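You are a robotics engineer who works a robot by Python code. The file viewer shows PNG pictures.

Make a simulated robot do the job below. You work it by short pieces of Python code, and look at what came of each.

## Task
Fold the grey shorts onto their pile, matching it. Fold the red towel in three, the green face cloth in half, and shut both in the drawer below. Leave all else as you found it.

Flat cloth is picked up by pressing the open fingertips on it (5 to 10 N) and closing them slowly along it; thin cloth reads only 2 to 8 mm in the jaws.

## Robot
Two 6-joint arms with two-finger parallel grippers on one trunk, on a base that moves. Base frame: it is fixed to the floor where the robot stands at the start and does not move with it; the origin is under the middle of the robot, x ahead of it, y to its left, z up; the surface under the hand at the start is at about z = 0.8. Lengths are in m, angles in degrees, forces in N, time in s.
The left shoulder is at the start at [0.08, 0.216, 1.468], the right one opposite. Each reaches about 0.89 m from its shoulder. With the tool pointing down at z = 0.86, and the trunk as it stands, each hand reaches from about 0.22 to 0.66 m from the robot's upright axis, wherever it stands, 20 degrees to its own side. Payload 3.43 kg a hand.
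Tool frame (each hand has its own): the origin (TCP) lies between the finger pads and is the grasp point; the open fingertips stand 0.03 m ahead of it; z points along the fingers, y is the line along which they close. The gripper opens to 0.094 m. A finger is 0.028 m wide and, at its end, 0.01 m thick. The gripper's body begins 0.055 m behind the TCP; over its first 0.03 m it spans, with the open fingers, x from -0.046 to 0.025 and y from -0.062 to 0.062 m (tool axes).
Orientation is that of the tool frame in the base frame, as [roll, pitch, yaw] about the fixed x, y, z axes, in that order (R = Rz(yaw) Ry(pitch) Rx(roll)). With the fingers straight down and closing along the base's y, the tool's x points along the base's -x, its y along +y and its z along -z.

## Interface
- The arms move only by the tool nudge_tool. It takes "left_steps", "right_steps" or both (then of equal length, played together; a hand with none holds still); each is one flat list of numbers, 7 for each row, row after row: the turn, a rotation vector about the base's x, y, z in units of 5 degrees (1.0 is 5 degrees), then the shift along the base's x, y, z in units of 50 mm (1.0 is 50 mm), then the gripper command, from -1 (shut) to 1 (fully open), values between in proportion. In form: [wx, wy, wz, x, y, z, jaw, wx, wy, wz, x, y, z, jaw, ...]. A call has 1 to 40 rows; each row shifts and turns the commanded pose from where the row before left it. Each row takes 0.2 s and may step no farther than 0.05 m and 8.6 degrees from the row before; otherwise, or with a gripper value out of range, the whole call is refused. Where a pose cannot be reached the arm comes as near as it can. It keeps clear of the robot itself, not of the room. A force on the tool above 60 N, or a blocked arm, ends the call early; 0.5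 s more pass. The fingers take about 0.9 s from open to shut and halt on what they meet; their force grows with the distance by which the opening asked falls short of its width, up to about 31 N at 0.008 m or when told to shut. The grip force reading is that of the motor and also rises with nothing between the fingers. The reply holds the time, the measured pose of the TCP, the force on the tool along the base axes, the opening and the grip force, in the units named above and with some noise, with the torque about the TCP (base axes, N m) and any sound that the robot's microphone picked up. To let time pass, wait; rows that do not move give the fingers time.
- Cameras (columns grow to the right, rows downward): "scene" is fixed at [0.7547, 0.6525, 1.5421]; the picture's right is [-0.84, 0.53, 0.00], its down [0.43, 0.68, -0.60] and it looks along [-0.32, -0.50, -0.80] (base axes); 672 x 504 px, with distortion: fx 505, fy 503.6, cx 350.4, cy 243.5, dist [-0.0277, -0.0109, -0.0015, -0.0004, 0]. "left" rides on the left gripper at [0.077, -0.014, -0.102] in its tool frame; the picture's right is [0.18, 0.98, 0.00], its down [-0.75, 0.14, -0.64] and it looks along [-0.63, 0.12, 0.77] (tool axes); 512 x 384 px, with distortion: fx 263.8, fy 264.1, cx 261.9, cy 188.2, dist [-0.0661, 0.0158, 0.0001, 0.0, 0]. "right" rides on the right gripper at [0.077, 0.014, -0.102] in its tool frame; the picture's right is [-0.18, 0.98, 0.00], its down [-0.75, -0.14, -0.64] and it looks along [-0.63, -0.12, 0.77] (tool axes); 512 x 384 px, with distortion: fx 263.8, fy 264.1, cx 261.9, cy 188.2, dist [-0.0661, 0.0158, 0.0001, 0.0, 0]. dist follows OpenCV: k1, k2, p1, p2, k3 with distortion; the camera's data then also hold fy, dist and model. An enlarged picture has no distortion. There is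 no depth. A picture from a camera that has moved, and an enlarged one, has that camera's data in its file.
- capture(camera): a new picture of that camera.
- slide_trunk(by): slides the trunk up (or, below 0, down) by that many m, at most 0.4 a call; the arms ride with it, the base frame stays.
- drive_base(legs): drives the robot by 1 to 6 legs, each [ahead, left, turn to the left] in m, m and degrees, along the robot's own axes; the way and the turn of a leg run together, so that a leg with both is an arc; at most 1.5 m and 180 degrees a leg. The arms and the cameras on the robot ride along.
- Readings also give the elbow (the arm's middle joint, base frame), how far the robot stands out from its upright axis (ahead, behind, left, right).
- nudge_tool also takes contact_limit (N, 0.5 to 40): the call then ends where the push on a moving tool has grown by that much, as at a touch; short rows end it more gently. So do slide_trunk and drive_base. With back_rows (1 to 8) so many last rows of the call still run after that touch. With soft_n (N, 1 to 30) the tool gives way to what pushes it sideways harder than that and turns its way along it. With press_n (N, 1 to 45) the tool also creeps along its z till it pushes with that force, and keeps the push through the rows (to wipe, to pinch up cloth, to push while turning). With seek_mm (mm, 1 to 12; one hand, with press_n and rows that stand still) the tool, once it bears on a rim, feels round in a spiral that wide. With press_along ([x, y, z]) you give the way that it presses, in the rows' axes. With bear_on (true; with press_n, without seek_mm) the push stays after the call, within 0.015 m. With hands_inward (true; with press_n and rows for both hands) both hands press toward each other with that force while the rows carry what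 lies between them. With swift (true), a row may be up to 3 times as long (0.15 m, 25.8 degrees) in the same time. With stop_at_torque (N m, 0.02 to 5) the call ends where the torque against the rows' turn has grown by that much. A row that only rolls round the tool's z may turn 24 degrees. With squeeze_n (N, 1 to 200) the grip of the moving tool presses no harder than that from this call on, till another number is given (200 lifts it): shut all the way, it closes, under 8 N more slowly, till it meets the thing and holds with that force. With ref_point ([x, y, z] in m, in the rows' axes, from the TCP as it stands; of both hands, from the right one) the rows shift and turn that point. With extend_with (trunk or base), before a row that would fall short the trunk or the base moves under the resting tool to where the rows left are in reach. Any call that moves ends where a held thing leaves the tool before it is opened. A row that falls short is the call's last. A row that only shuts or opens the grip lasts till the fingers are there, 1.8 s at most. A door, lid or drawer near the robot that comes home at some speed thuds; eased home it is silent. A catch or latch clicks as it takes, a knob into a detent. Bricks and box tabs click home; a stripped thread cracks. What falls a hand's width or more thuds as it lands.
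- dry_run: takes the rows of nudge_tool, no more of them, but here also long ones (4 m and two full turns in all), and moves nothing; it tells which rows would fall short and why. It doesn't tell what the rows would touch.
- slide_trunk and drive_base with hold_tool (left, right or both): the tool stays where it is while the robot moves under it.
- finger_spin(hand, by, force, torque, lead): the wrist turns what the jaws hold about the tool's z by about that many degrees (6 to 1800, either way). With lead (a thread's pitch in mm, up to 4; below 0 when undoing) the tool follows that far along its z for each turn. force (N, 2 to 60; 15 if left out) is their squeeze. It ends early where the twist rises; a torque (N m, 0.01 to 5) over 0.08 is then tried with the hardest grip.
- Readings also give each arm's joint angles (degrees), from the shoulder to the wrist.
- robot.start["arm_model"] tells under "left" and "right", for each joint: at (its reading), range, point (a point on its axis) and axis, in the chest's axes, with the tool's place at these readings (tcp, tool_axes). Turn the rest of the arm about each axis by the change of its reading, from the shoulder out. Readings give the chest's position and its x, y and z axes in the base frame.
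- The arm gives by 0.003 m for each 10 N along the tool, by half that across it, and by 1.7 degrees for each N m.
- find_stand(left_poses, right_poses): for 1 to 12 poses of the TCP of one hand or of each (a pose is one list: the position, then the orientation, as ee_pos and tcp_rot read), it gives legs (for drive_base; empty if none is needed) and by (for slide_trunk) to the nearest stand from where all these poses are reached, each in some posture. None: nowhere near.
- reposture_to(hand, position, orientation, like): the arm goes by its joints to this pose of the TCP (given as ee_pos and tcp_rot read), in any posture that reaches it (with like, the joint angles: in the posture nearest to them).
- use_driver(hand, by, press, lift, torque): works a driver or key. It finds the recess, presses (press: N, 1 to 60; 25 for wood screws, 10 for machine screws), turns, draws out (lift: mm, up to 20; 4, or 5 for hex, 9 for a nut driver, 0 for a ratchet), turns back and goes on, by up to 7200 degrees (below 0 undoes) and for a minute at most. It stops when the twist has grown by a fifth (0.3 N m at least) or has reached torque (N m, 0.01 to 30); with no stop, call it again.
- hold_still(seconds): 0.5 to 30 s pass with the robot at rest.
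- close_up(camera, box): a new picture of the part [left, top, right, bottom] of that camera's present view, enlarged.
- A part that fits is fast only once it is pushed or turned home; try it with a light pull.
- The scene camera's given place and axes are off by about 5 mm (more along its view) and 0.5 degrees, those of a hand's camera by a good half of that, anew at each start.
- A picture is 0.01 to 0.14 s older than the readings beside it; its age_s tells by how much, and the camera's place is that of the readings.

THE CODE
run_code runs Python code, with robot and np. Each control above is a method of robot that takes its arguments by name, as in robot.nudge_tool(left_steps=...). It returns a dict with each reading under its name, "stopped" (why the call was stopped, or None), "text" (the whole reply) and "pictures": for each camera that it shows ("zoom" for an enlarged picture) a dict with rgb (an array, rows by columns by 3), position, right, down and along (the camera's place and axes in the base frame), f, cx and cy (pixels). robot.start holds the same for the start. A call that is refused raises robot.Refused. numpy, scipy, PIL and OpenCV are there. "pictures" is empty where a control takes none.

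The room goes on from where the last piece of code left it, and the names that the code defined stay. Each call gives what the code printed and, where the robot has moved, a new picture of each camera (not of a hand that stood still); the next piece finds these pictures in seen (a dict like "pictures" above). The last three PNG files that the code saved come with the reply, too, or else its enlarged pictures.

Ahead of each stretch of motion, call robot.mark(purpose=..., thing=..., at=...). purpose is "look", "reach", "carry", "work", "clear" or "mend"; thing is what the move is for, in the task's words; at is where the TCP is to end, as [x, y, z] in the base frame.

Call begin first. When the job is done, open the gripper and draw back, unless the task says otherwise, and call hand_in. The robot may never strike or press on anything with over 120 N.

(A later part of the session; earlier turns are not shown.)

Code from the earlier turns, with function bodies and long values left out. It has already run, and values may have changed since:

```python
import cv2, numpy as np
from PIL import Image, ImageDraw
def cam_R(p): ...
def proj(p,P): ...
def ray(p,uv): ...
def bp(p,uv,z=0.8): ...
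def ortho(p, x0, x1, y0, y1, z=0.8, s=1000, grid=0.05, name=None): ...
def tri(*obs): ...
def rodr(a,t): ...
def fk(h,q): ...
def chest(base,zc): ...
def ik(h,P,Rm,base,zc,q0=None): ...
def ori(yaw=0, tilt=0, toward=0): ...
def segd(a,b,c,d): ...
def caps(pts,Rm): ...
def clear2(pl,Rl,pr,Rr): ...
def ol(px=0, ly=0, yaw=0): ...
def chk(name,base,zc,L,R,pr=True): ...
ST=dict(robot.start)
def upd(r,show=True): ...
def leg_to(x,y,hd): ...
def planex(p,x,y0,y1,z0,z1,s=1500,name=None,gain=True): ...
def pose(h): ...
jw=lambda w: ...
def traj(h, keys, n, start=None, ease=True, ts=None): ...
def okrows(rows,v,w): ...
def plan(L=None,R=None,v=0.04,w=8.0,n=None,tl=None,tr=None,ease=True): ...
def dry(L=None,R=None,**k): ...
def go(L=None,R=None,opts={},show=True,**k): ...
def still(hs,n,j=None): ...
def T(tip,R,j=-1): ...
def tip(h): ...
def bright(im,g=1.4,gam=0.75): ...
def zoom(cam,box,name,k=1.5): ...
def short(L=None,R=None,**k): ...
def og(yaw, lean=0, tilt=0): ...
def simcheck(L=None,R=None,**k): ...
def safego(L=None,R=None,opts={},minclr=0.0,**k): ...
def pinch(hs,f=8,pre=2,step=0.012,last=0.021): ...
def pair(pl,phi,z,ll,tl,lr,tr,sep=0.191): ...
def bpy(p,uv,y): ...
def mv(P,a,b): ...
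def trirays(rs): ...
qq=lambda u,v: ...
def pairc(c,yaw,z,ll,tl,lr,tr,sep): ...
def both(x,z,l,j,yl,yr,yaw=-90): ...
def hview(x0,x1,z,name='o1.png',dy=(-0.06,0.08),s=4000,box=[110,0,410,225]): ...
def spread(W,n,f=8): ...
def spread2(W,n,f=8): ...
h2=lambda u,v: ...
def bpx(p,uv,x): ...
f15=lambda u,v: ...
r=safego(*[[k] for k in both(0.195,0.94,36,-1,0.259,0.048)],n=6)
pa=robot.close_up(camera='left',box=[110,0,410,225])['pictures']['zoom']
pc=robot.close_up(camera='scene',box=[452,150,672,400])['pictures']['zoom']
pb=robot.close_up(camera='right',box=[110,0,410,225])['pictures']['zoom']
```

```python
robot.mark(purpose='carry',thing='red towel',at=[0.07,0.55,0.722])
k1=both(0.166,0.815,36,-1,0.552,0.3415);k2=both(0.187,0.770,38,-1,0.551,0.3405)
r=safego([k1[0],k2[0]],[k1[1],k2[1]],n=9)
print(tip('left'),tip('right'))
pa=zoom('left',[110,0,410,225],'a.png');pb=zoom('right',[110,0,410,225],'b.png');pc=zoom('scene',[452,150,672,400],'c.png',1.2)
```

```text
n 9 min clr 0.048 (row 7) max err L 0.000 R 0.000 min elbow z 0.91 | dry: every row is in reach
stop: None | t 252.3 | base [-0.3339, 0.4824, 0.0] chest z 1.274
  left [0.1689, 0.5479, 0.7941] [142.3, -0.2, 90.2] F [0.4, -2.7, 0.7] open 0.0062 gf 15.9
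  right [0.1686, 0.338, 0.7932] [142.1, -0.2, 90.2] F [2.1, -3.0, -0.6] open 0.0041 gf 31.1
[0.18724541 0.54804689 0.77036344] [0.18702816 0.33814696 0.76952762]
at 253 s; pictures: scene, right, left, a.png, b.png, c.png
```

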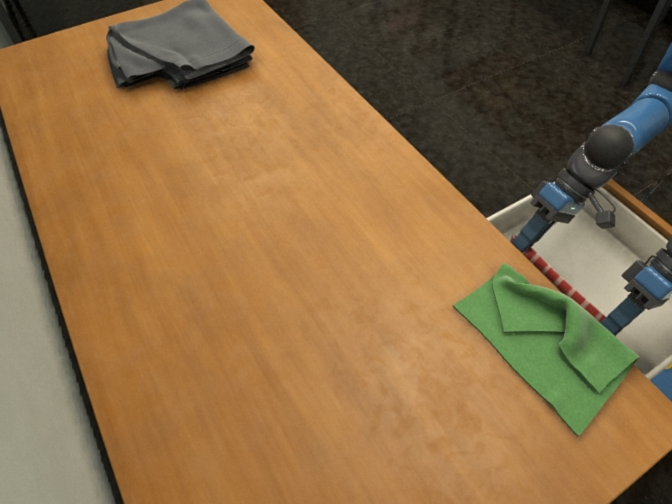

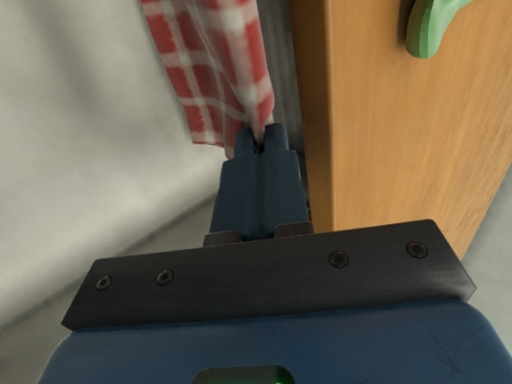

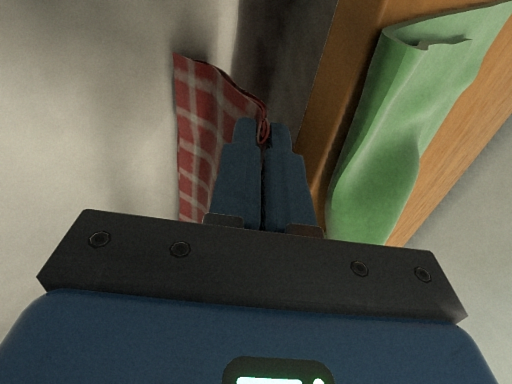

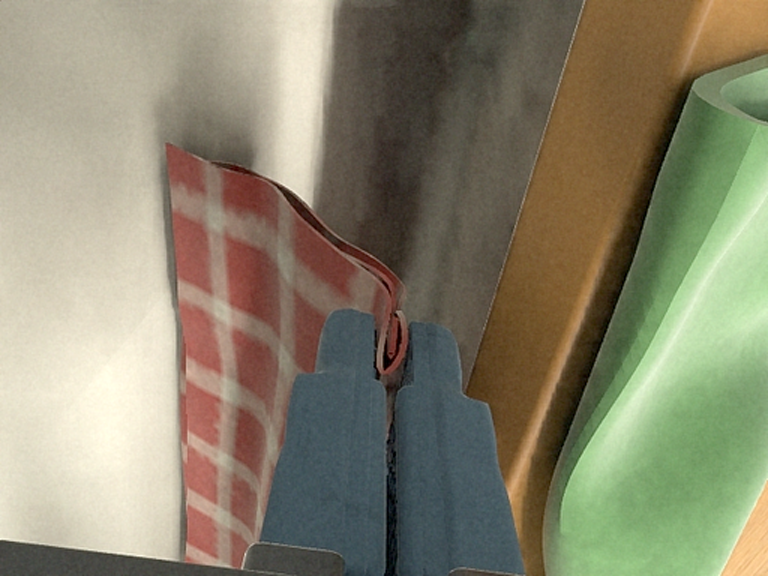

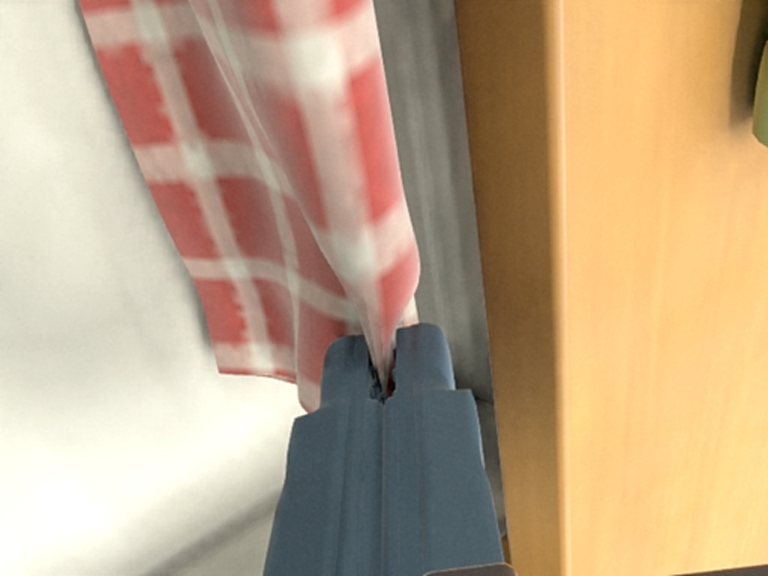

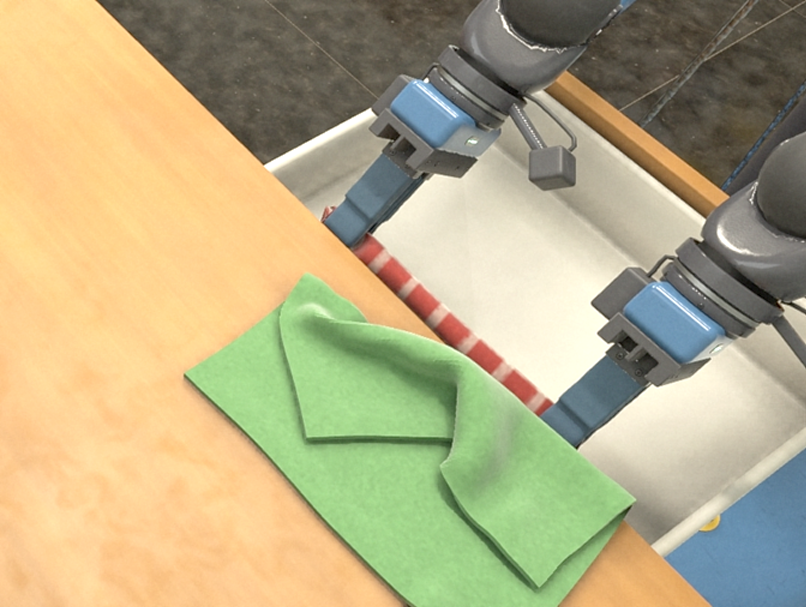

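```python
ks=[both(0.162,0.769,39,-1,0.549,0.3385),both(0.138,0.755,40,-1,0.549,0.3385)]
r=safego([k[0] for k in ks],[k[1] for k in ks],n=6)
print(tip('left'),tip('right'))
pa=zoom('left',[110,0,410,225],'a.png');pb=zoom('right',[110,0,410,225],'b.png');pc=zoom('scene',[490,190,672,380],'c.png',1.2)
```

```text
n 6 min clr 0.048 (row 1) max err L 0.000 R 0.000 min elbow z 0.91 | dry: every row is in reach
stop: None | t 254.3 | base [-0.3339, 0.4824, 0.0] chest z 1.274
  left [0.1182, 0.5494, 0.7774] [140.0, -0.2, 89.7] F [1.6, -2.6, -0.2] open 0.0062 gf 15.3
  right [0.1182, 0.3385, 0.7775] [139.8, 0.1, 89.9] F [5.2, -2.4, 0.0] open 0.0041 gf 31.0
[0.13748378 0.54937925 0.75441881] [0.13756363 0.33842621 0.75458615]
at 255 s; pictures: scene, right, left, a.png, b.png, c.png
```

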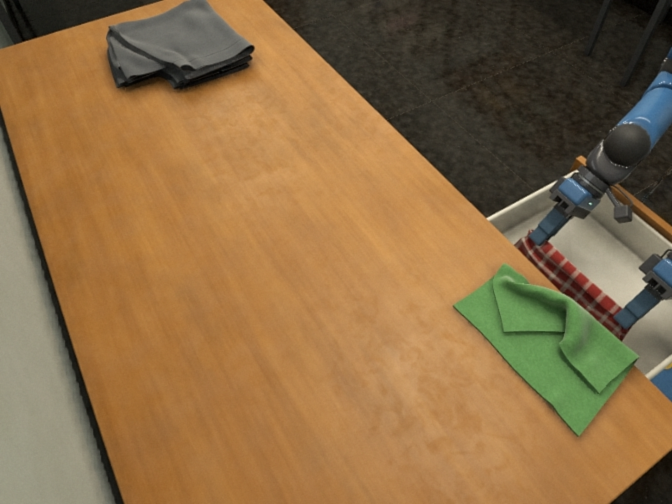

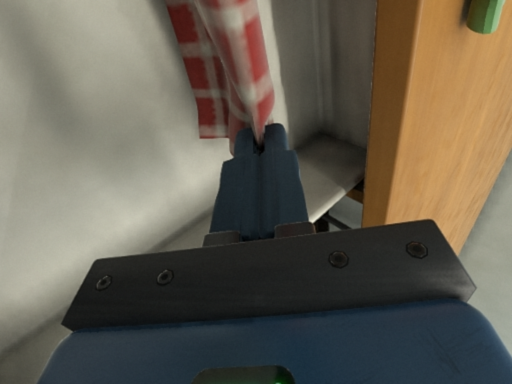

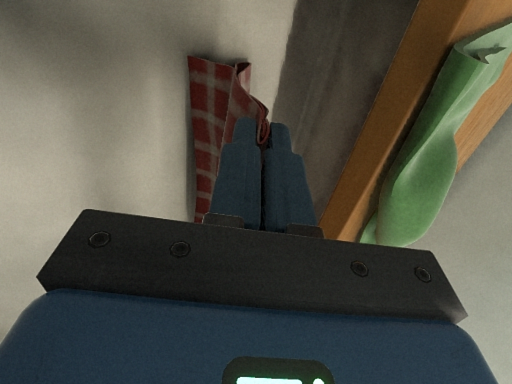

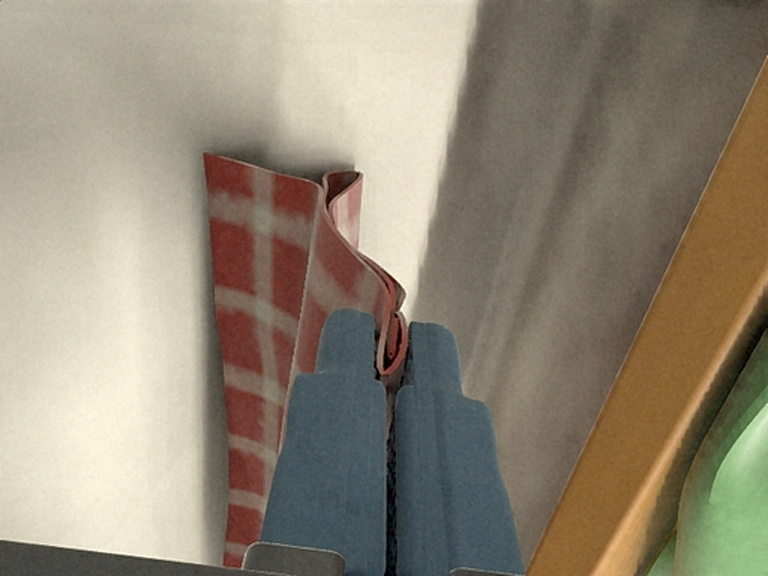

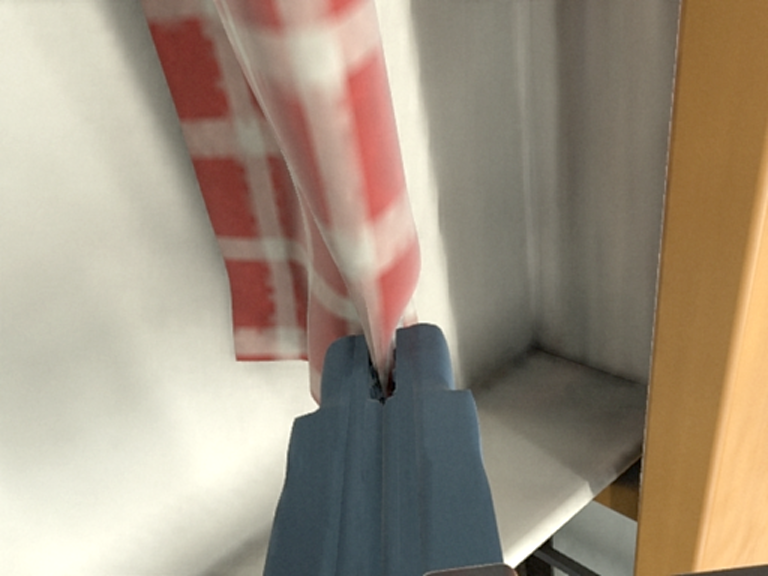

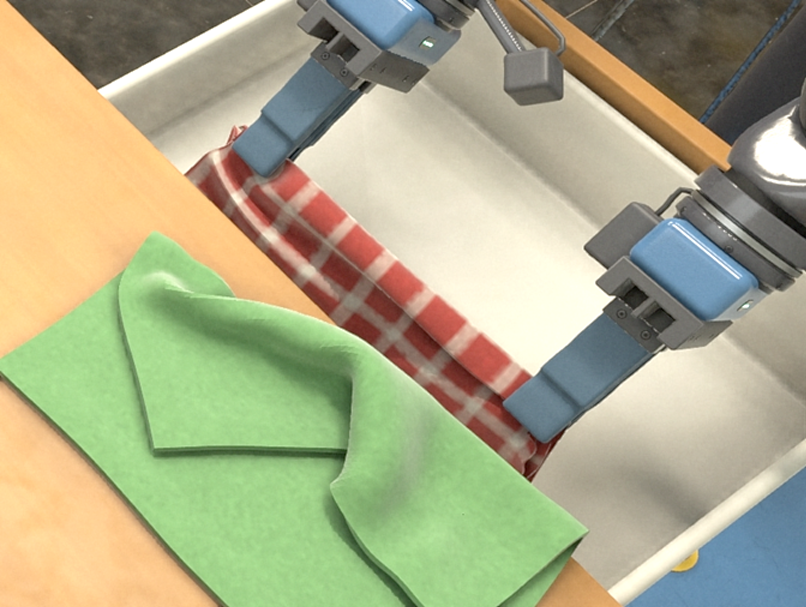

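```python
for b in ((-0.334,0.4824,0),(-0.38,0.4824,0)):
  for zc in (1.274,1.33,1.38,1.43):
    print(b,zc)
    for nm,(x,z,l) in dict(td=(-0.045,0.785,0),td2=(-0.045,0.785,10),end=(0.035,0.70,-15),end2=(0.035,0.70,-25),out=(0.06,0.78,-10)).items():
        chk(nm,b,zc,*both(x,z,l,-1,0.549,0.338))
print(bp(pb,(535/1.5,345/1.5),0.68), bp(pa,(204/1.5,153/1.5),0.683), bp(pa,(360/1.5,172/1.5),0.69))
```

```text
(-0.334, 0.4824, 0) 1.274
td     eL 0.003 eR 0.000 clr 0.049 [ -35.  -13.  129.    0. -115.  -55.] [ -19.  -19.  134.   -0. -115.  109.] elb z 0.91 0.92
td2    eL 0.000 eR 0.000 clr 0.049 [ -42.  -18.  133.   -7. -107.  -51.] [ -23.  -26.  138.   -4. -103.  112.] elb z 0.92 0.93
end    eL 0.000 eR 0.000 clr 0.049 [ -23.    4.   95.    6. -113.  -65.] [ -12.    0.   99.    3. -114.  102.] elb z 0.92 0.91
end2   eL 0.012 eR 0.021 clr 0.046 [ -21.    9.   86.   10. -115.  -66.] [ -10.    4.   90.    5. -115.  102.] elb z 0.92 0.92
out    eL 0.026 eR 0.030 clr 0.048 [ -23.    3.  109.    5. -115.  -65.] [ -11.   -1.  113.    2. -115.  102.] elb z 0.91 0.91
(-0.334, 0.4824, 0) 1.33
td     eL 0.000 eR 0.000 clr 0.049 [ -35.  -15.  121.    0. -106.  -55.] [ -19.  -21.  125.   -0. -104.  109.] elb z 0.97 0.98
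td2    eL 0.000 eR 0.000 clr 0.049 [-42. -21. 124.  -7. -96. -50.] [-23. -28. 129.  -4. -92. 113.] elb z 0.98 0.99
end    eL 0.000 eR 0.000 clr 0.049 [ -23.    4.   84.    6. -102.  -66.] [ -12.    0.   89.    3. -104.  102.] elb z 0.97 0.97
end2   eL 0.000 eR 0.000 clr 0.049 [ -21.   11.   74.    9. -108.  -68.] [ -10.    7.   78.    5. -110.  101.] elb z 0.98 0.98
out    eL 0.000 eR 0.000 clr 0.049 [ -23.    5.   99.    4. -113.  -66.] [ -11.    1.  103.    2. -114.  102.] elb z 0.97 0.97
(-0.334, 0.4824, 0) 1.38
td     eL 0.000 eR 0.000 clr 0.049 [-35. -16. 112.   0. -96. -55.] [-19. -22. 116.  -0. -95. 109.] elb z 1.02 1.03
td2    eL 0.000 eR 0.000 clr 0.049 [-42. -21. 115.  -7. -87. -49.] [-23. -28. 120.  -4. -83. 113.] elb z 1.03 1.04
end    eL 0.000 eR 0.000 clr 0.049 [-23.   6.  73.   6. -93. -67.] [-12.   2.  78.   3. -95. 101.] elb z 1.02 1.02
end2   eL 0.000 eR 0.000 clr 0.049 [-21.  14.  60.   9. -97. -70.] [ -10.   10.   66.    4. -100.  100.] elb z 1.04 1.03
out    eL 0.000 eR 0.000 clr 0.049 [ -23.    5.   90.    4. -104.  -67.] [ -11.    1.   95.    2. -105.  102.] elb z 1.02 1.02
(-0.334, 0.4824, 0) 1.43
td     eL 0.000 eR 0.000 clr 0.049 [-35. -15. 103.   0. -88. -55.] [-19. -21. 107.  -0. -86. 109.] elb z 1.07 1.08
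td2    eL 0.000 eR 0.000 clr 0.049 [-42. -20. 106.  -7. -78. -48.] [-23. -26. 110.  -4. -74. 114.] elb z 1.08 1.09
end    eL 0.000 eR 0.000 clr 0.049 [-23.  10.  58.   6. -82. -68.] [-12.   6.  64.   3. -84. 101.] elb z 1.08 1.07
end2   eL 0.000 eR 0.000 clr 0.049 [-21.  20.  40.   9. -84. -72.] [-10.  15.  48.   4. -88.  99.] elb z 1.10 1.09
out    eL 0.000 eR 0.000 clr 0.049 [-23.   5.  80.   4. -95. -67.] [-11.   2.  85.   2. -96. 101.] elb z 1.07 1.07
(-0.38, 0.4824, 0) 1.274
td     eL 0.005 eR 0.004 clr 0.050 [ -30.   -7.  124.    0. -115.  -60.] [ -16.  -12.  128.   -0. -115.  106.] elb z 0.91 0.91
td2    eL 0.000 eR 0.000 clr 0.049 [ -35.  -12.  128.   -6. -107.  -57.] [ -18.  -18.  133.   -3. -105.  107.] elb z 0.91 0.92
end    eL 0.000 eR 0.000 clr 0.049 [ -21.   11.   86.    6. -111.  -68.] [ -10.    7.   91.    3. -113.  101.] elb z 0.92 0.92
end2   eL 0.003 eR 0.013 clr 0.048 [ -19.   17.   75.    9. -115.  -69.] [  -9.   13.   80.    4. -115.  101.] elb z 0.94 0.93
out    eL 0.021 eR 0.026 clr 0.047 [ -20.   11.   99.    4. -115.  -68.] [ -10.    7.  104.    2. -115.  101.] elb z 0.93 0.92
(-0.38, 0.4824, 0) 1.33
td     eL 0.000 eR 0.000 clr 0.049 [ -30.   -9.  115.    0. -106.  -60.] [ -16.  -14.  120.   -0. -106.  106.] elb z 0.97 0.97
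td2    eL 0.000 eR 0.000 clr 0.049 [-35. -15. 120.  -6. -97. -56.] [-18. -20. 124.  -3. -94. 108.] elb z 0.97 0.98
end    eL 0.000 eR 0.000 clr 0.049 [ -21.   11.   75.    5. -101.  -69.] [ -10.    8.   80.    3. -103.  100.] elb z 0.98 0.98
end2   eL 0.000 eR 0.000 clr 0.049 [ -19.   19.   62.    8. -105.  -71.] [  -9.   15.   68.    4. -107.  100.] elb z 1.00 0.99
out    eL 0.000 eR 0.000 clr 0.049 [ -20.   12.   90.    4. -111.  -69.] [ -10.    8.   94.    2. -113.  101.] elb z 0.98 0.98
(-0.38, 0.4824, 0) 1.38
td     eL 0.000 eR 0.000 clr 0.049 [-30. -10. 107.   0. -97. -60.] [-16. -14. 111.  -0. -97. 106.] elb z 1.02 1.02
td2    eL 0.000 eR 0.000 clr 0.049 [-35. -15. 111.  -6. -88. -55.] [-18. -21. 115.  -3. -85. 108.] elb z 1.02 1.03
end    eL 0.000 eR 0.000 clr 0.049 [-21.  14.  63.   5. -91. -70.] [-10.  10.  68.   3. -93. 100.] elb z 1.04 1.03
end2   eL 0.000 eR 0.000 clr 0.049 [-19.  23.  46.   8. -93. -72.] [ -9.  19.  53.   4. -96.  99.] elb z 1.06 1.05
out    eL 0.000 eR 0.000 clr 0.049 [ -20.   12.   81.    4. -102.  -69.] [ -10.    8.   86.    2. -104.  100.] elb z 1.03 1.03
(-0.38, 0.4824, 0) 1.43
td     eL 0.000 eR 0.000 clr 0.049 [-30.  -9.  97.   0. -88. -60.] [-16. -14. 102.  -0. -88. 106.] elb z 1.07 1.07
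td2    eL 0.000 eR 0.000 clr 0.049 [-35. -14. 101.  -6. -79. -54.] [-18. -20. 106.  -3. -76. 109.] elb z 1.07 1.08
end    eL 0.000 eR 0.000 clr 0.049 [-21.  19.  45.   5. -78. -71.] [-10.  14.  52.   3. -81.  99.] elb z 1.10 1.09
end2   eL 0.006 eR 0.000 clr 0.050 [-19.  36.  12.   8. -71. -75.] [ -9.  28.  26.   4. -79.  98.] elb z 1.16 1.13
out    eL 0.000 eR 0.000 clr 0.049 [-20.  13.  70.   3. -93. -70.] [-10.   9.  75.   2. -94. 100.] elb z 1.09 1.08
[0.2748482  0.25688461 0.68      ] [0.12786036 0.57865632 0.683     ] [0.17436382 0.57498788 0.69      ]
at 255 s; pictures: none, as the robot has not moved
```

```python
print(ST['time_s'], tip('left'), tip('right'))
robot.mark(purpose='mend',thing='red towel',at=[-0.04,0.549,0.812])
upd(robot.slide_trunk(by=0.06))
ks=[both(0.04,0.805,18,-1,0.549,0.3385),both(-0.040,0.784,-3,-1,0.549,0.3385)]
r=safego([k[0] for k in ks],[k[1] for k in ks],n=9)
print(tip('left'),tip('right'))
pa=zoom('left',[110,0,410,225],'a.png');pb=zoom('right',[110,0,410,225],'b.png');pc=zoom('scene',[490,130,672,340],'c.png',1.2)
```

```text
254.3 [0.13748378 0.54937925 0.75441881] [0.13756363 0.33842621 0.75458615]
stop: None | t 255.9 | base [-0.334, 0.4824, 0.0] chest z 1.3342
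  left [0.1186, 0.5492, 0.8369] [139.9, -0.1, 89.7] F [1.8, -2.4, 0.9] open 0.0062 gf 15.6
  right [0.1189, 0.3388, 0.8371] [139.8, 0.1, 89.8] F [3.0, -3.9, -1.3] open 0.0041 gf 31.7
n 9 min clr 0.048 (row 1) max err L 0.000 R 0.000 min elbow z 0.97 | dry: every row is in reach
stop: None | t 259.3 | base [-0.3339, 0.4824, 0.0] chest z 1.3342
  left [-0.0389, 0.5494, 0.815] [-177.1, -0.1, 90.2] F [0.2, -0.7, 0.9] open 0.006 gf 14.6
  right [-0.0393, 0.3384, 0.8153] [-177.2, -0.1, 90.2] F [2.4, -0.1, 0.5] open 0.0041 gf 30.9
[-0.04041796  0.54944699  0.78503846] [-0.04076567  0.33844718  0.78533586]
at 260 s; pictures: scene, right, left, a.png, b.png, c.png
```

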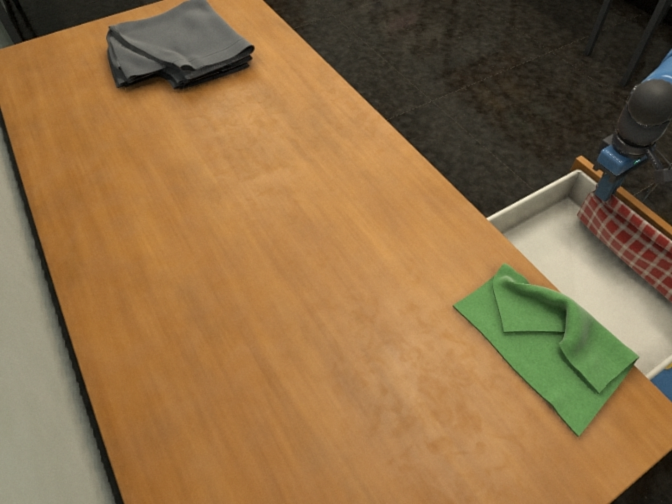

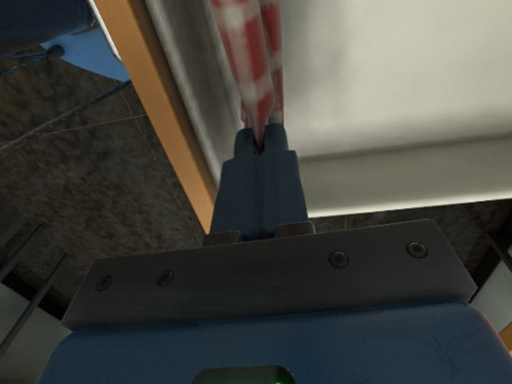

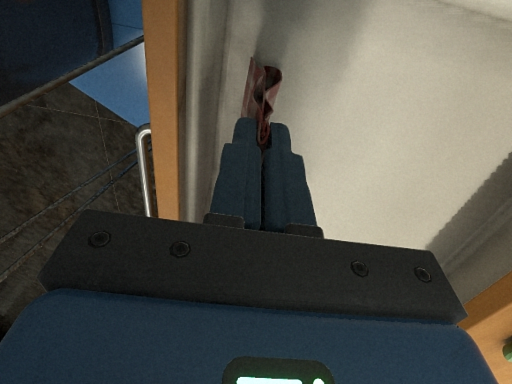

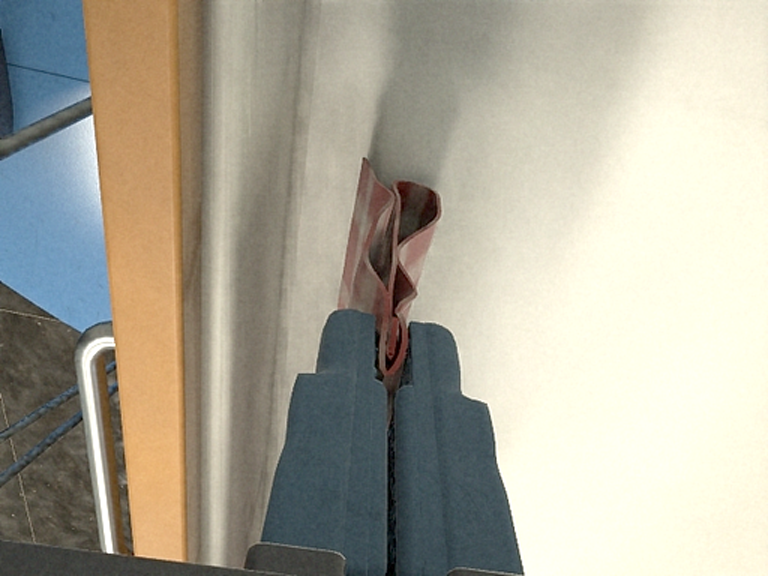

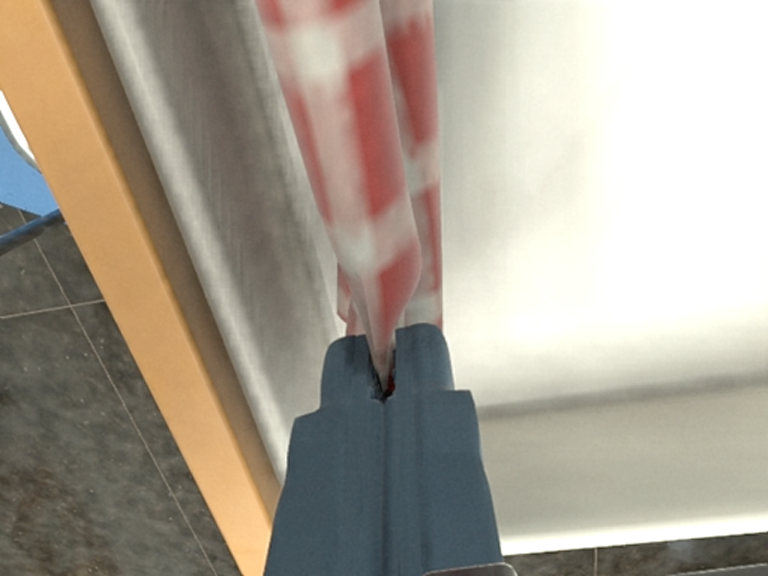

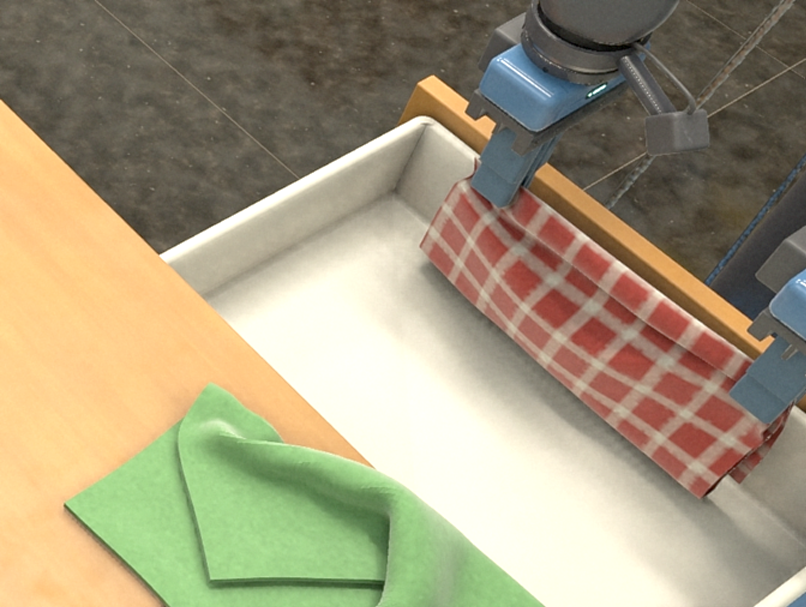

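```python
robot.mark(purpose='carry',thing='red towel',at=[0.047,0.549,0.73])
ks=[both(-0.028,0.771,-11,-1,0.549,0.3385),both(0.002,0.750,-17,-1,0.549,0.3385)]
r=safego([k[0] for k in ks],[k[1] for k in ks],n=6)
print(tip('left'),tip('right'))
pa=zoom('left',[110,0,410,225],'a.png');pb=zoom('right',[110,0,410,225],'b.png');pc=zoom('scene',[490,130,672,340],'c.png',1.2)
```

```text
n 6 min clr 0.048 (row 6) max err L 0.000 R 0.000 min elbow z 0.97 | dry: every row is in reach
stop: None | t 261.7 | base [-0.3339, 0.4824, 0.0] chest z 1.3342
  left [0.0114, 0.5494, 0.7785] [-163.2, 0.4, 90.2] F [-0.8, -0.2, 1.2] open 0.0055 gf 31.3
  right [0.0121, 0.3379, 0.7787] [-162.9, 0.2, 89.8] F [-2.0, 1.7, 1.1] open 0.0041 gf 31.2
[0.0027298  0.54916924 0.74978111] [0.00327849 0.3378307  0.75002638]
at 262 s; pictures: scene, right, left, a.png, b.png, c.png
```

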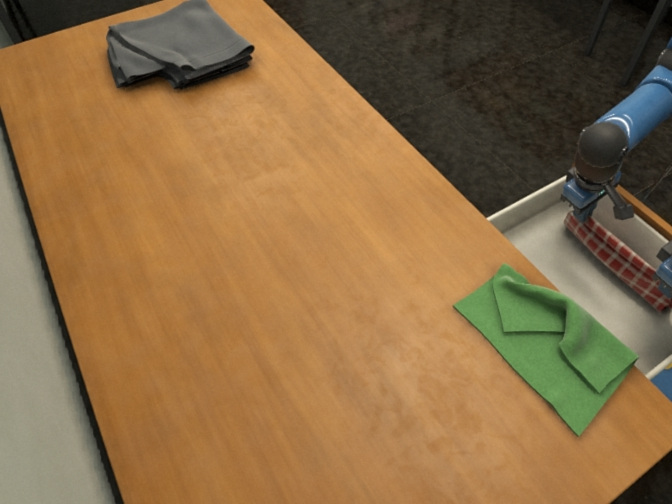

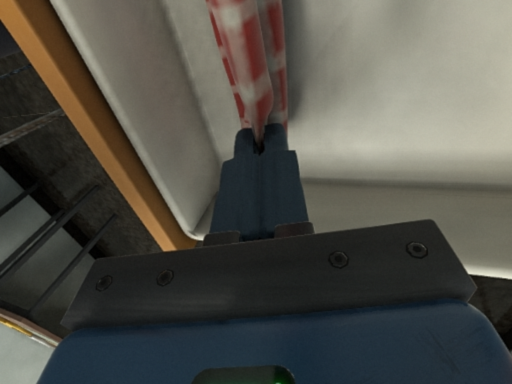

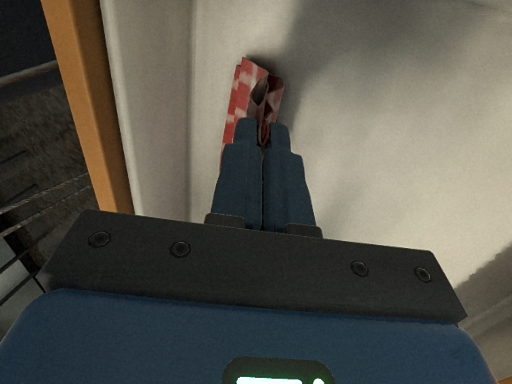

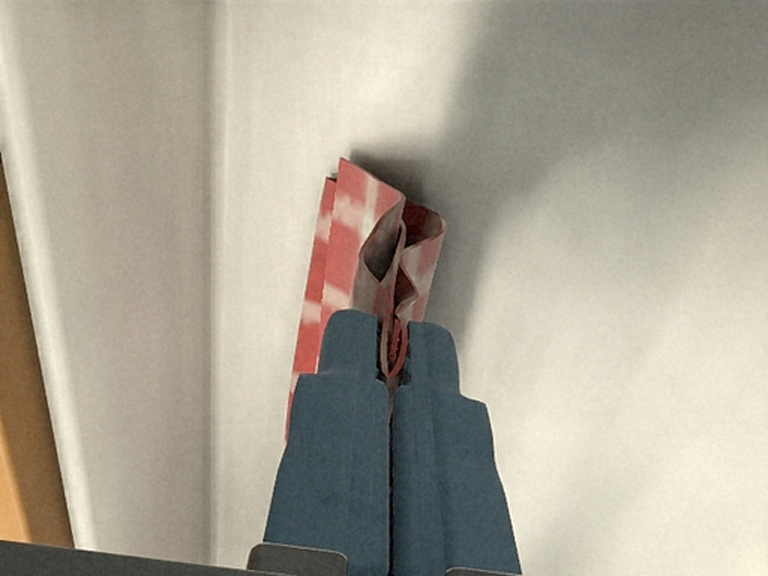

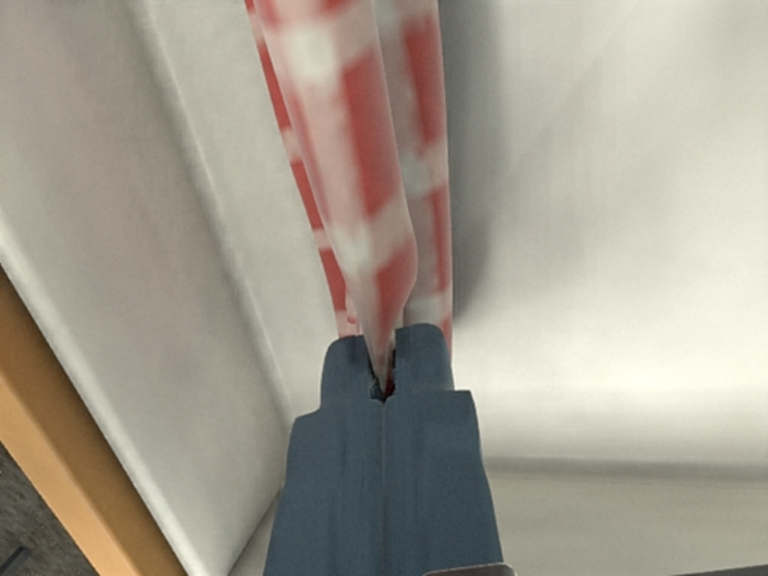

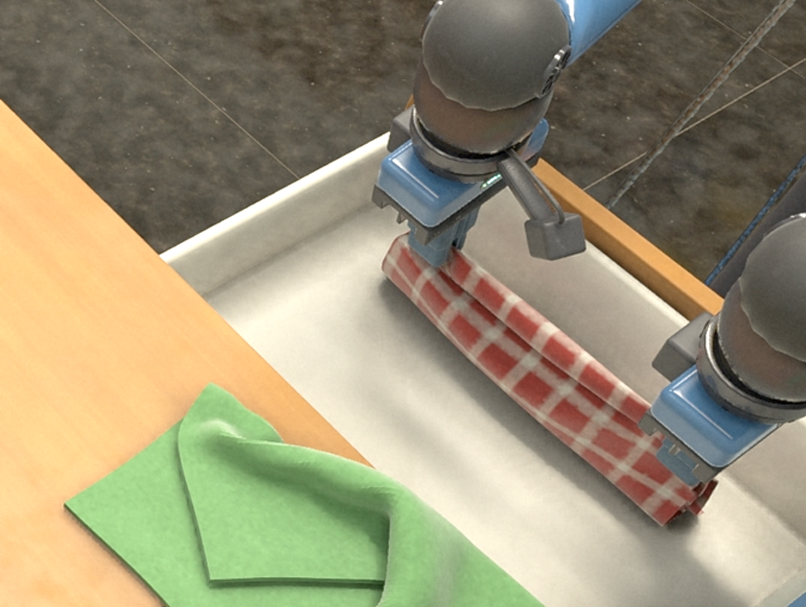

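```python
print(bp(pa,(340/1.5,158/1.5),0.69),bp(pa,(327/1.5,178/1.5),0.684),'wall',bp(pa,(218/1.5,150/1.5),0.68))
ks=[both(0.030,0.724,-22,-1,0.549,0.3385),both(0.050,0.703,-25,-1,0.549,0.3385)]
r=safego([k[0] for k in ks],[k[1] for k in ks],n=6)
print(tip('left'),tip('right'))
pa=zoom('left',[110,0,410,225],'a.png');pb=zoom('right',[110,0,410,225],'b.png');pc=zoom('scene',[490,150,672,360],'c.png',1.2)
```

```text
[-0.0360777   0.57832819  0.69      ] [-0.04129803  0.57032034  0.684     ] wall [-0.07930127  0.56803355  0.68      ]
n 6 min clr 0.048 (row 4) max err L 0.000 R 0.000 min elbow z 0.97 | dry: every row is in reach
stop: None | t 263.6 | base [-0.334, 0.4824, 0.0] chest z 1.3342
  left [0.0625, 0.5487, 0.7304] [-155.0, 0.0, 89.7] F [-0.5, 0.4, 1.4] open 0.0053 gf 31.1
  right [0.0612, 0.3385, 0.7301] [-154.7, -0.1, 89.8] F [-1.9, 1.1, 1.4] open 0.0041 gf 30.3
[0.04982163 0.54876638 0.70321077] [0.04837951 0.33859209 0.70297756]
at 266 s; pictures: scene, right, left, a.png, b.png, c.png
```

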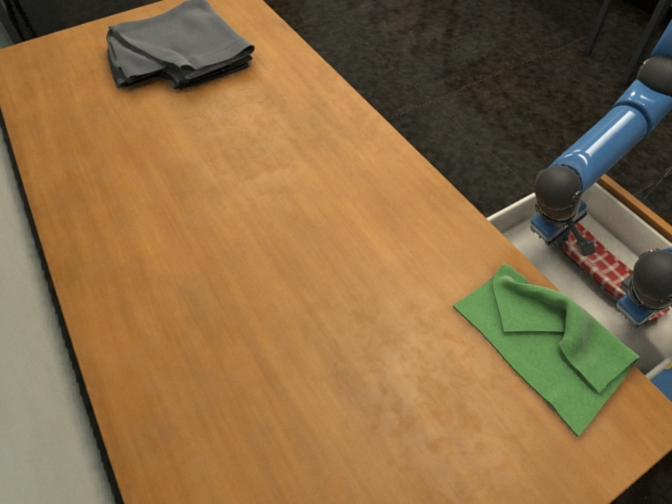

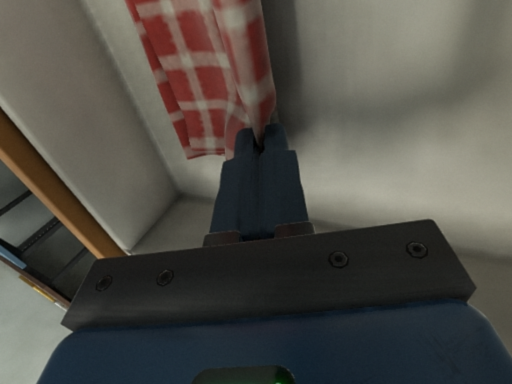

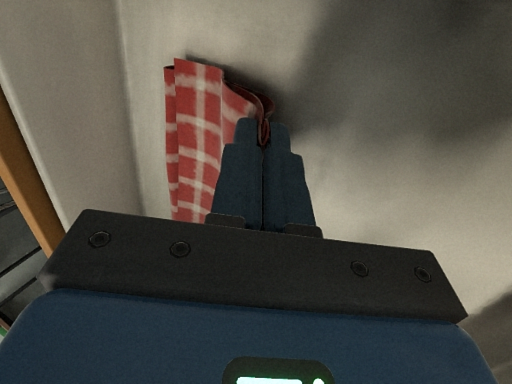

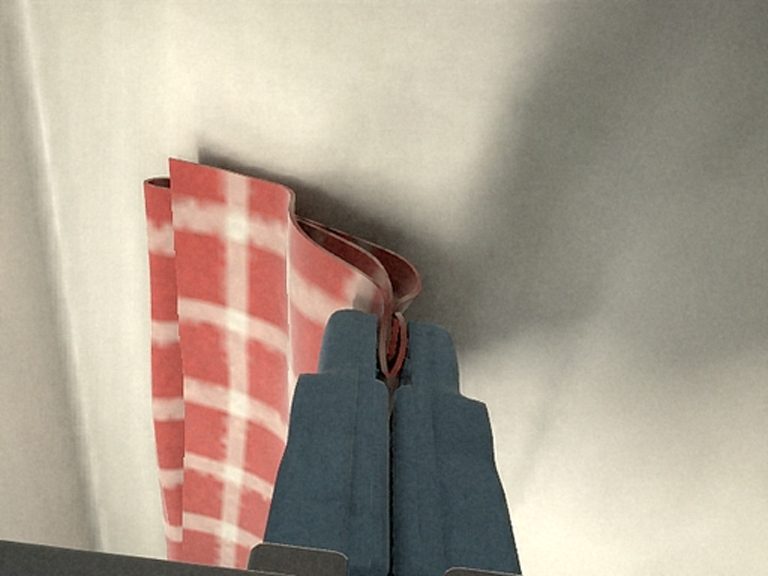

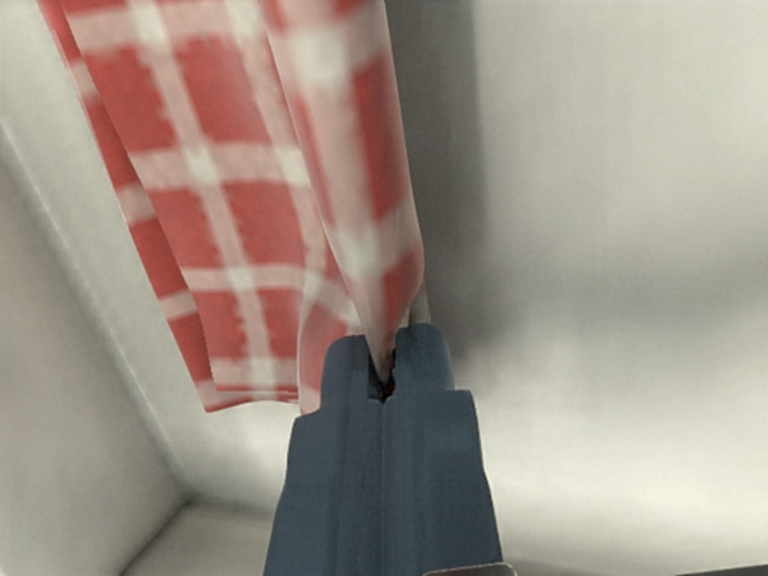

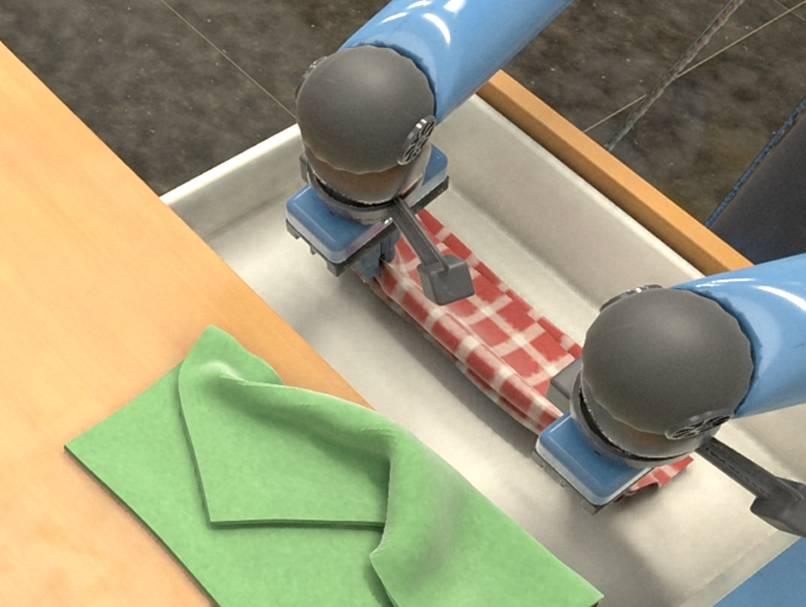

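```python
robot.mark(purpose='clear',thing='red towel',at=[0.11,0.57,0.90])
j=jw(0.03)
k1=both(0.055,0.704,-25,j,0.549,0.3385);k2=both(0.080,0.735,-20,j,0.549,0.3385)
k3=both(0.12,0.875,14,jw(0.04),0.572,0.36)
r=safego([k1[0],k2[0],k3[0]],[k1[1],k2[1],k3[1]],n=13,tl=[0.27,0.52,1],tr=[0.27,0.52,1],ease=False)
print(tip('left'),tip('right'))
pa=robot.capture(camera='left')['pictures']['left'];pb=robot.capture(camera='right')['pictures']['right'];pc=zoom('scene',[490,150,672,360],'c.png',1.2)
Image.fromarray(bright(np.vstack([ortho(p,-0.1,0.15,0.25,0.65,z=0.69,s=2000,grid=0.02) for p in (pa,pc)]))).save('a.png')
```

```text
n 13 min clr 0.048 (row 1) max err L 0.000 R 0.000 min elbow z 0.97 | dry: every row is in reach
stop: None | t 269.0 | base [-0.3339, 0.4824, 0.0] chest z 1.3342
  left [0.1133, 0.5723, 0.9038] [166.0, -0.1, 90.1] F [0.8, -1.1, 0.5] open 0.0406 gf 0.0
  right [0.1137, 0.36, 0.904] [166.0, -0.1, 90.3] F [0.7, -3.1, -0.6] open 0.0403 gf 0.0
[0.12055756 0.57236347 0.87469117] [0.12095729 0.3600888  0.87489117]
at 269 s; pictures: scene, right, left, c.png, a.png
```

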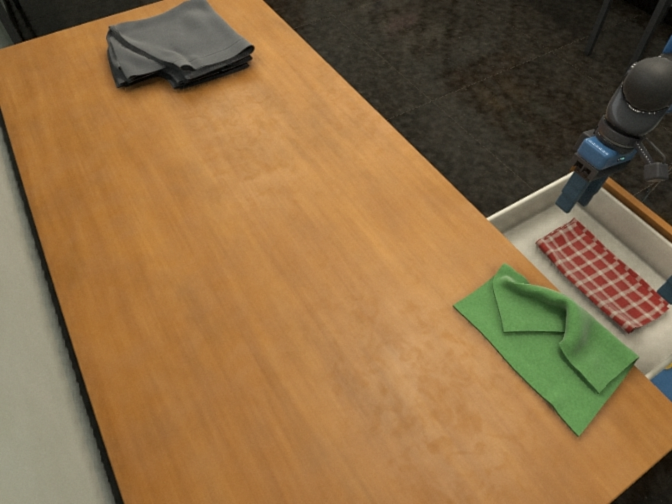

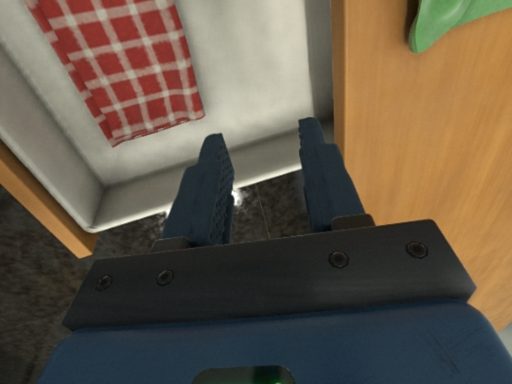

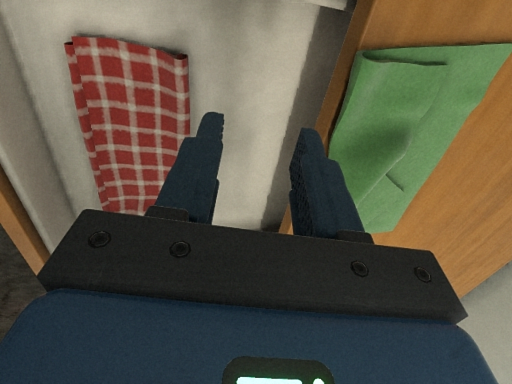

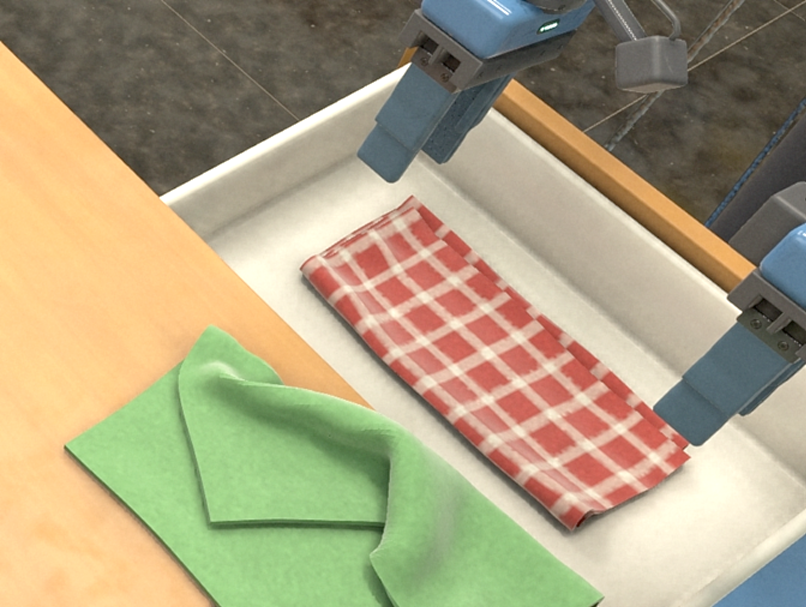

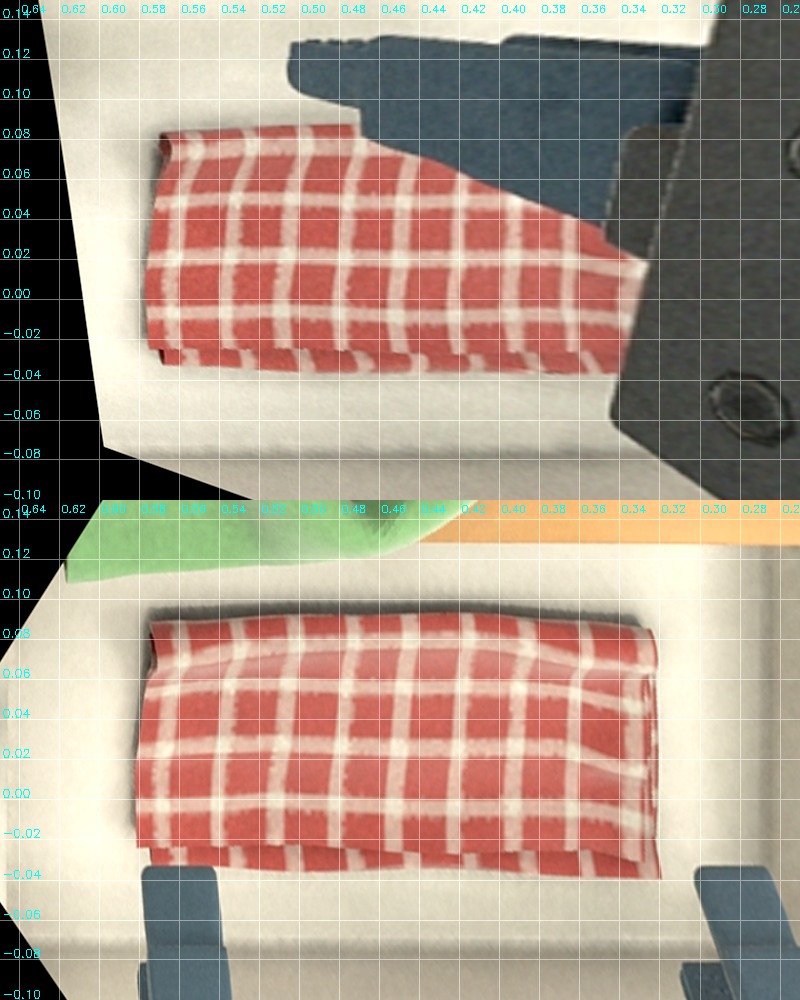

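```python
robot.mark(purpose='mend',thing='green face cloth',at=[0.340,0.622,0.834])
j=jw(0.04)
L=[T([0.340,0.622,0.890],og(-90,0),j)];R=[T([0.352,0.403,0.890],og(-90,0),j)]
r=safego(L,R,n=9)
if r is not None:
    upd(robot.slide_trunk(by=-0.055))
    print(tip('left'),tip('right'))
    hview(0.28,0.42,0.803)
```

```text
n 9 min clr 0.051 (row 1) max err L 0.000 R 0.000 min elbow z 0.97 | dry: every row is in reach
stop: None | t 271.3 | base [-0.3339, 0.4824, 0.0] chest z 1.3342
  left [0.3395, 0.622, 0.9193] [-179.7, -0.1, 90.0] F [0.5, -2.0, 0.8] open 0.0406 gf 0.0
  right [0.3522, 0.4034, 0.9202] [179.8, 0.1, 89.7] F [0.5, -1.2, -0.2] open 0.0403 gf 0.1
stop: None | t 272.5 | base [-0.3339, 0.4824, 0.0] chest z 1.2796
  left [0.3394, 0.6218, 0.8655] [-179.8, -0.1, 90.0] F [1.1, 0.5, 0.7] open 0.0406 gf 0.0
  right [0.3516, 0.4029, 0.8653] [179.7, 0.1, 89.7] F [1.0, -0.9, -0.5] open 0.0403 gf 0.0
[0.33929528 0.62185236 0.83550023] [0.3517568  0.40284682 0.83530046]
at 273 s; pictures: scene, right, left, o1.png
```

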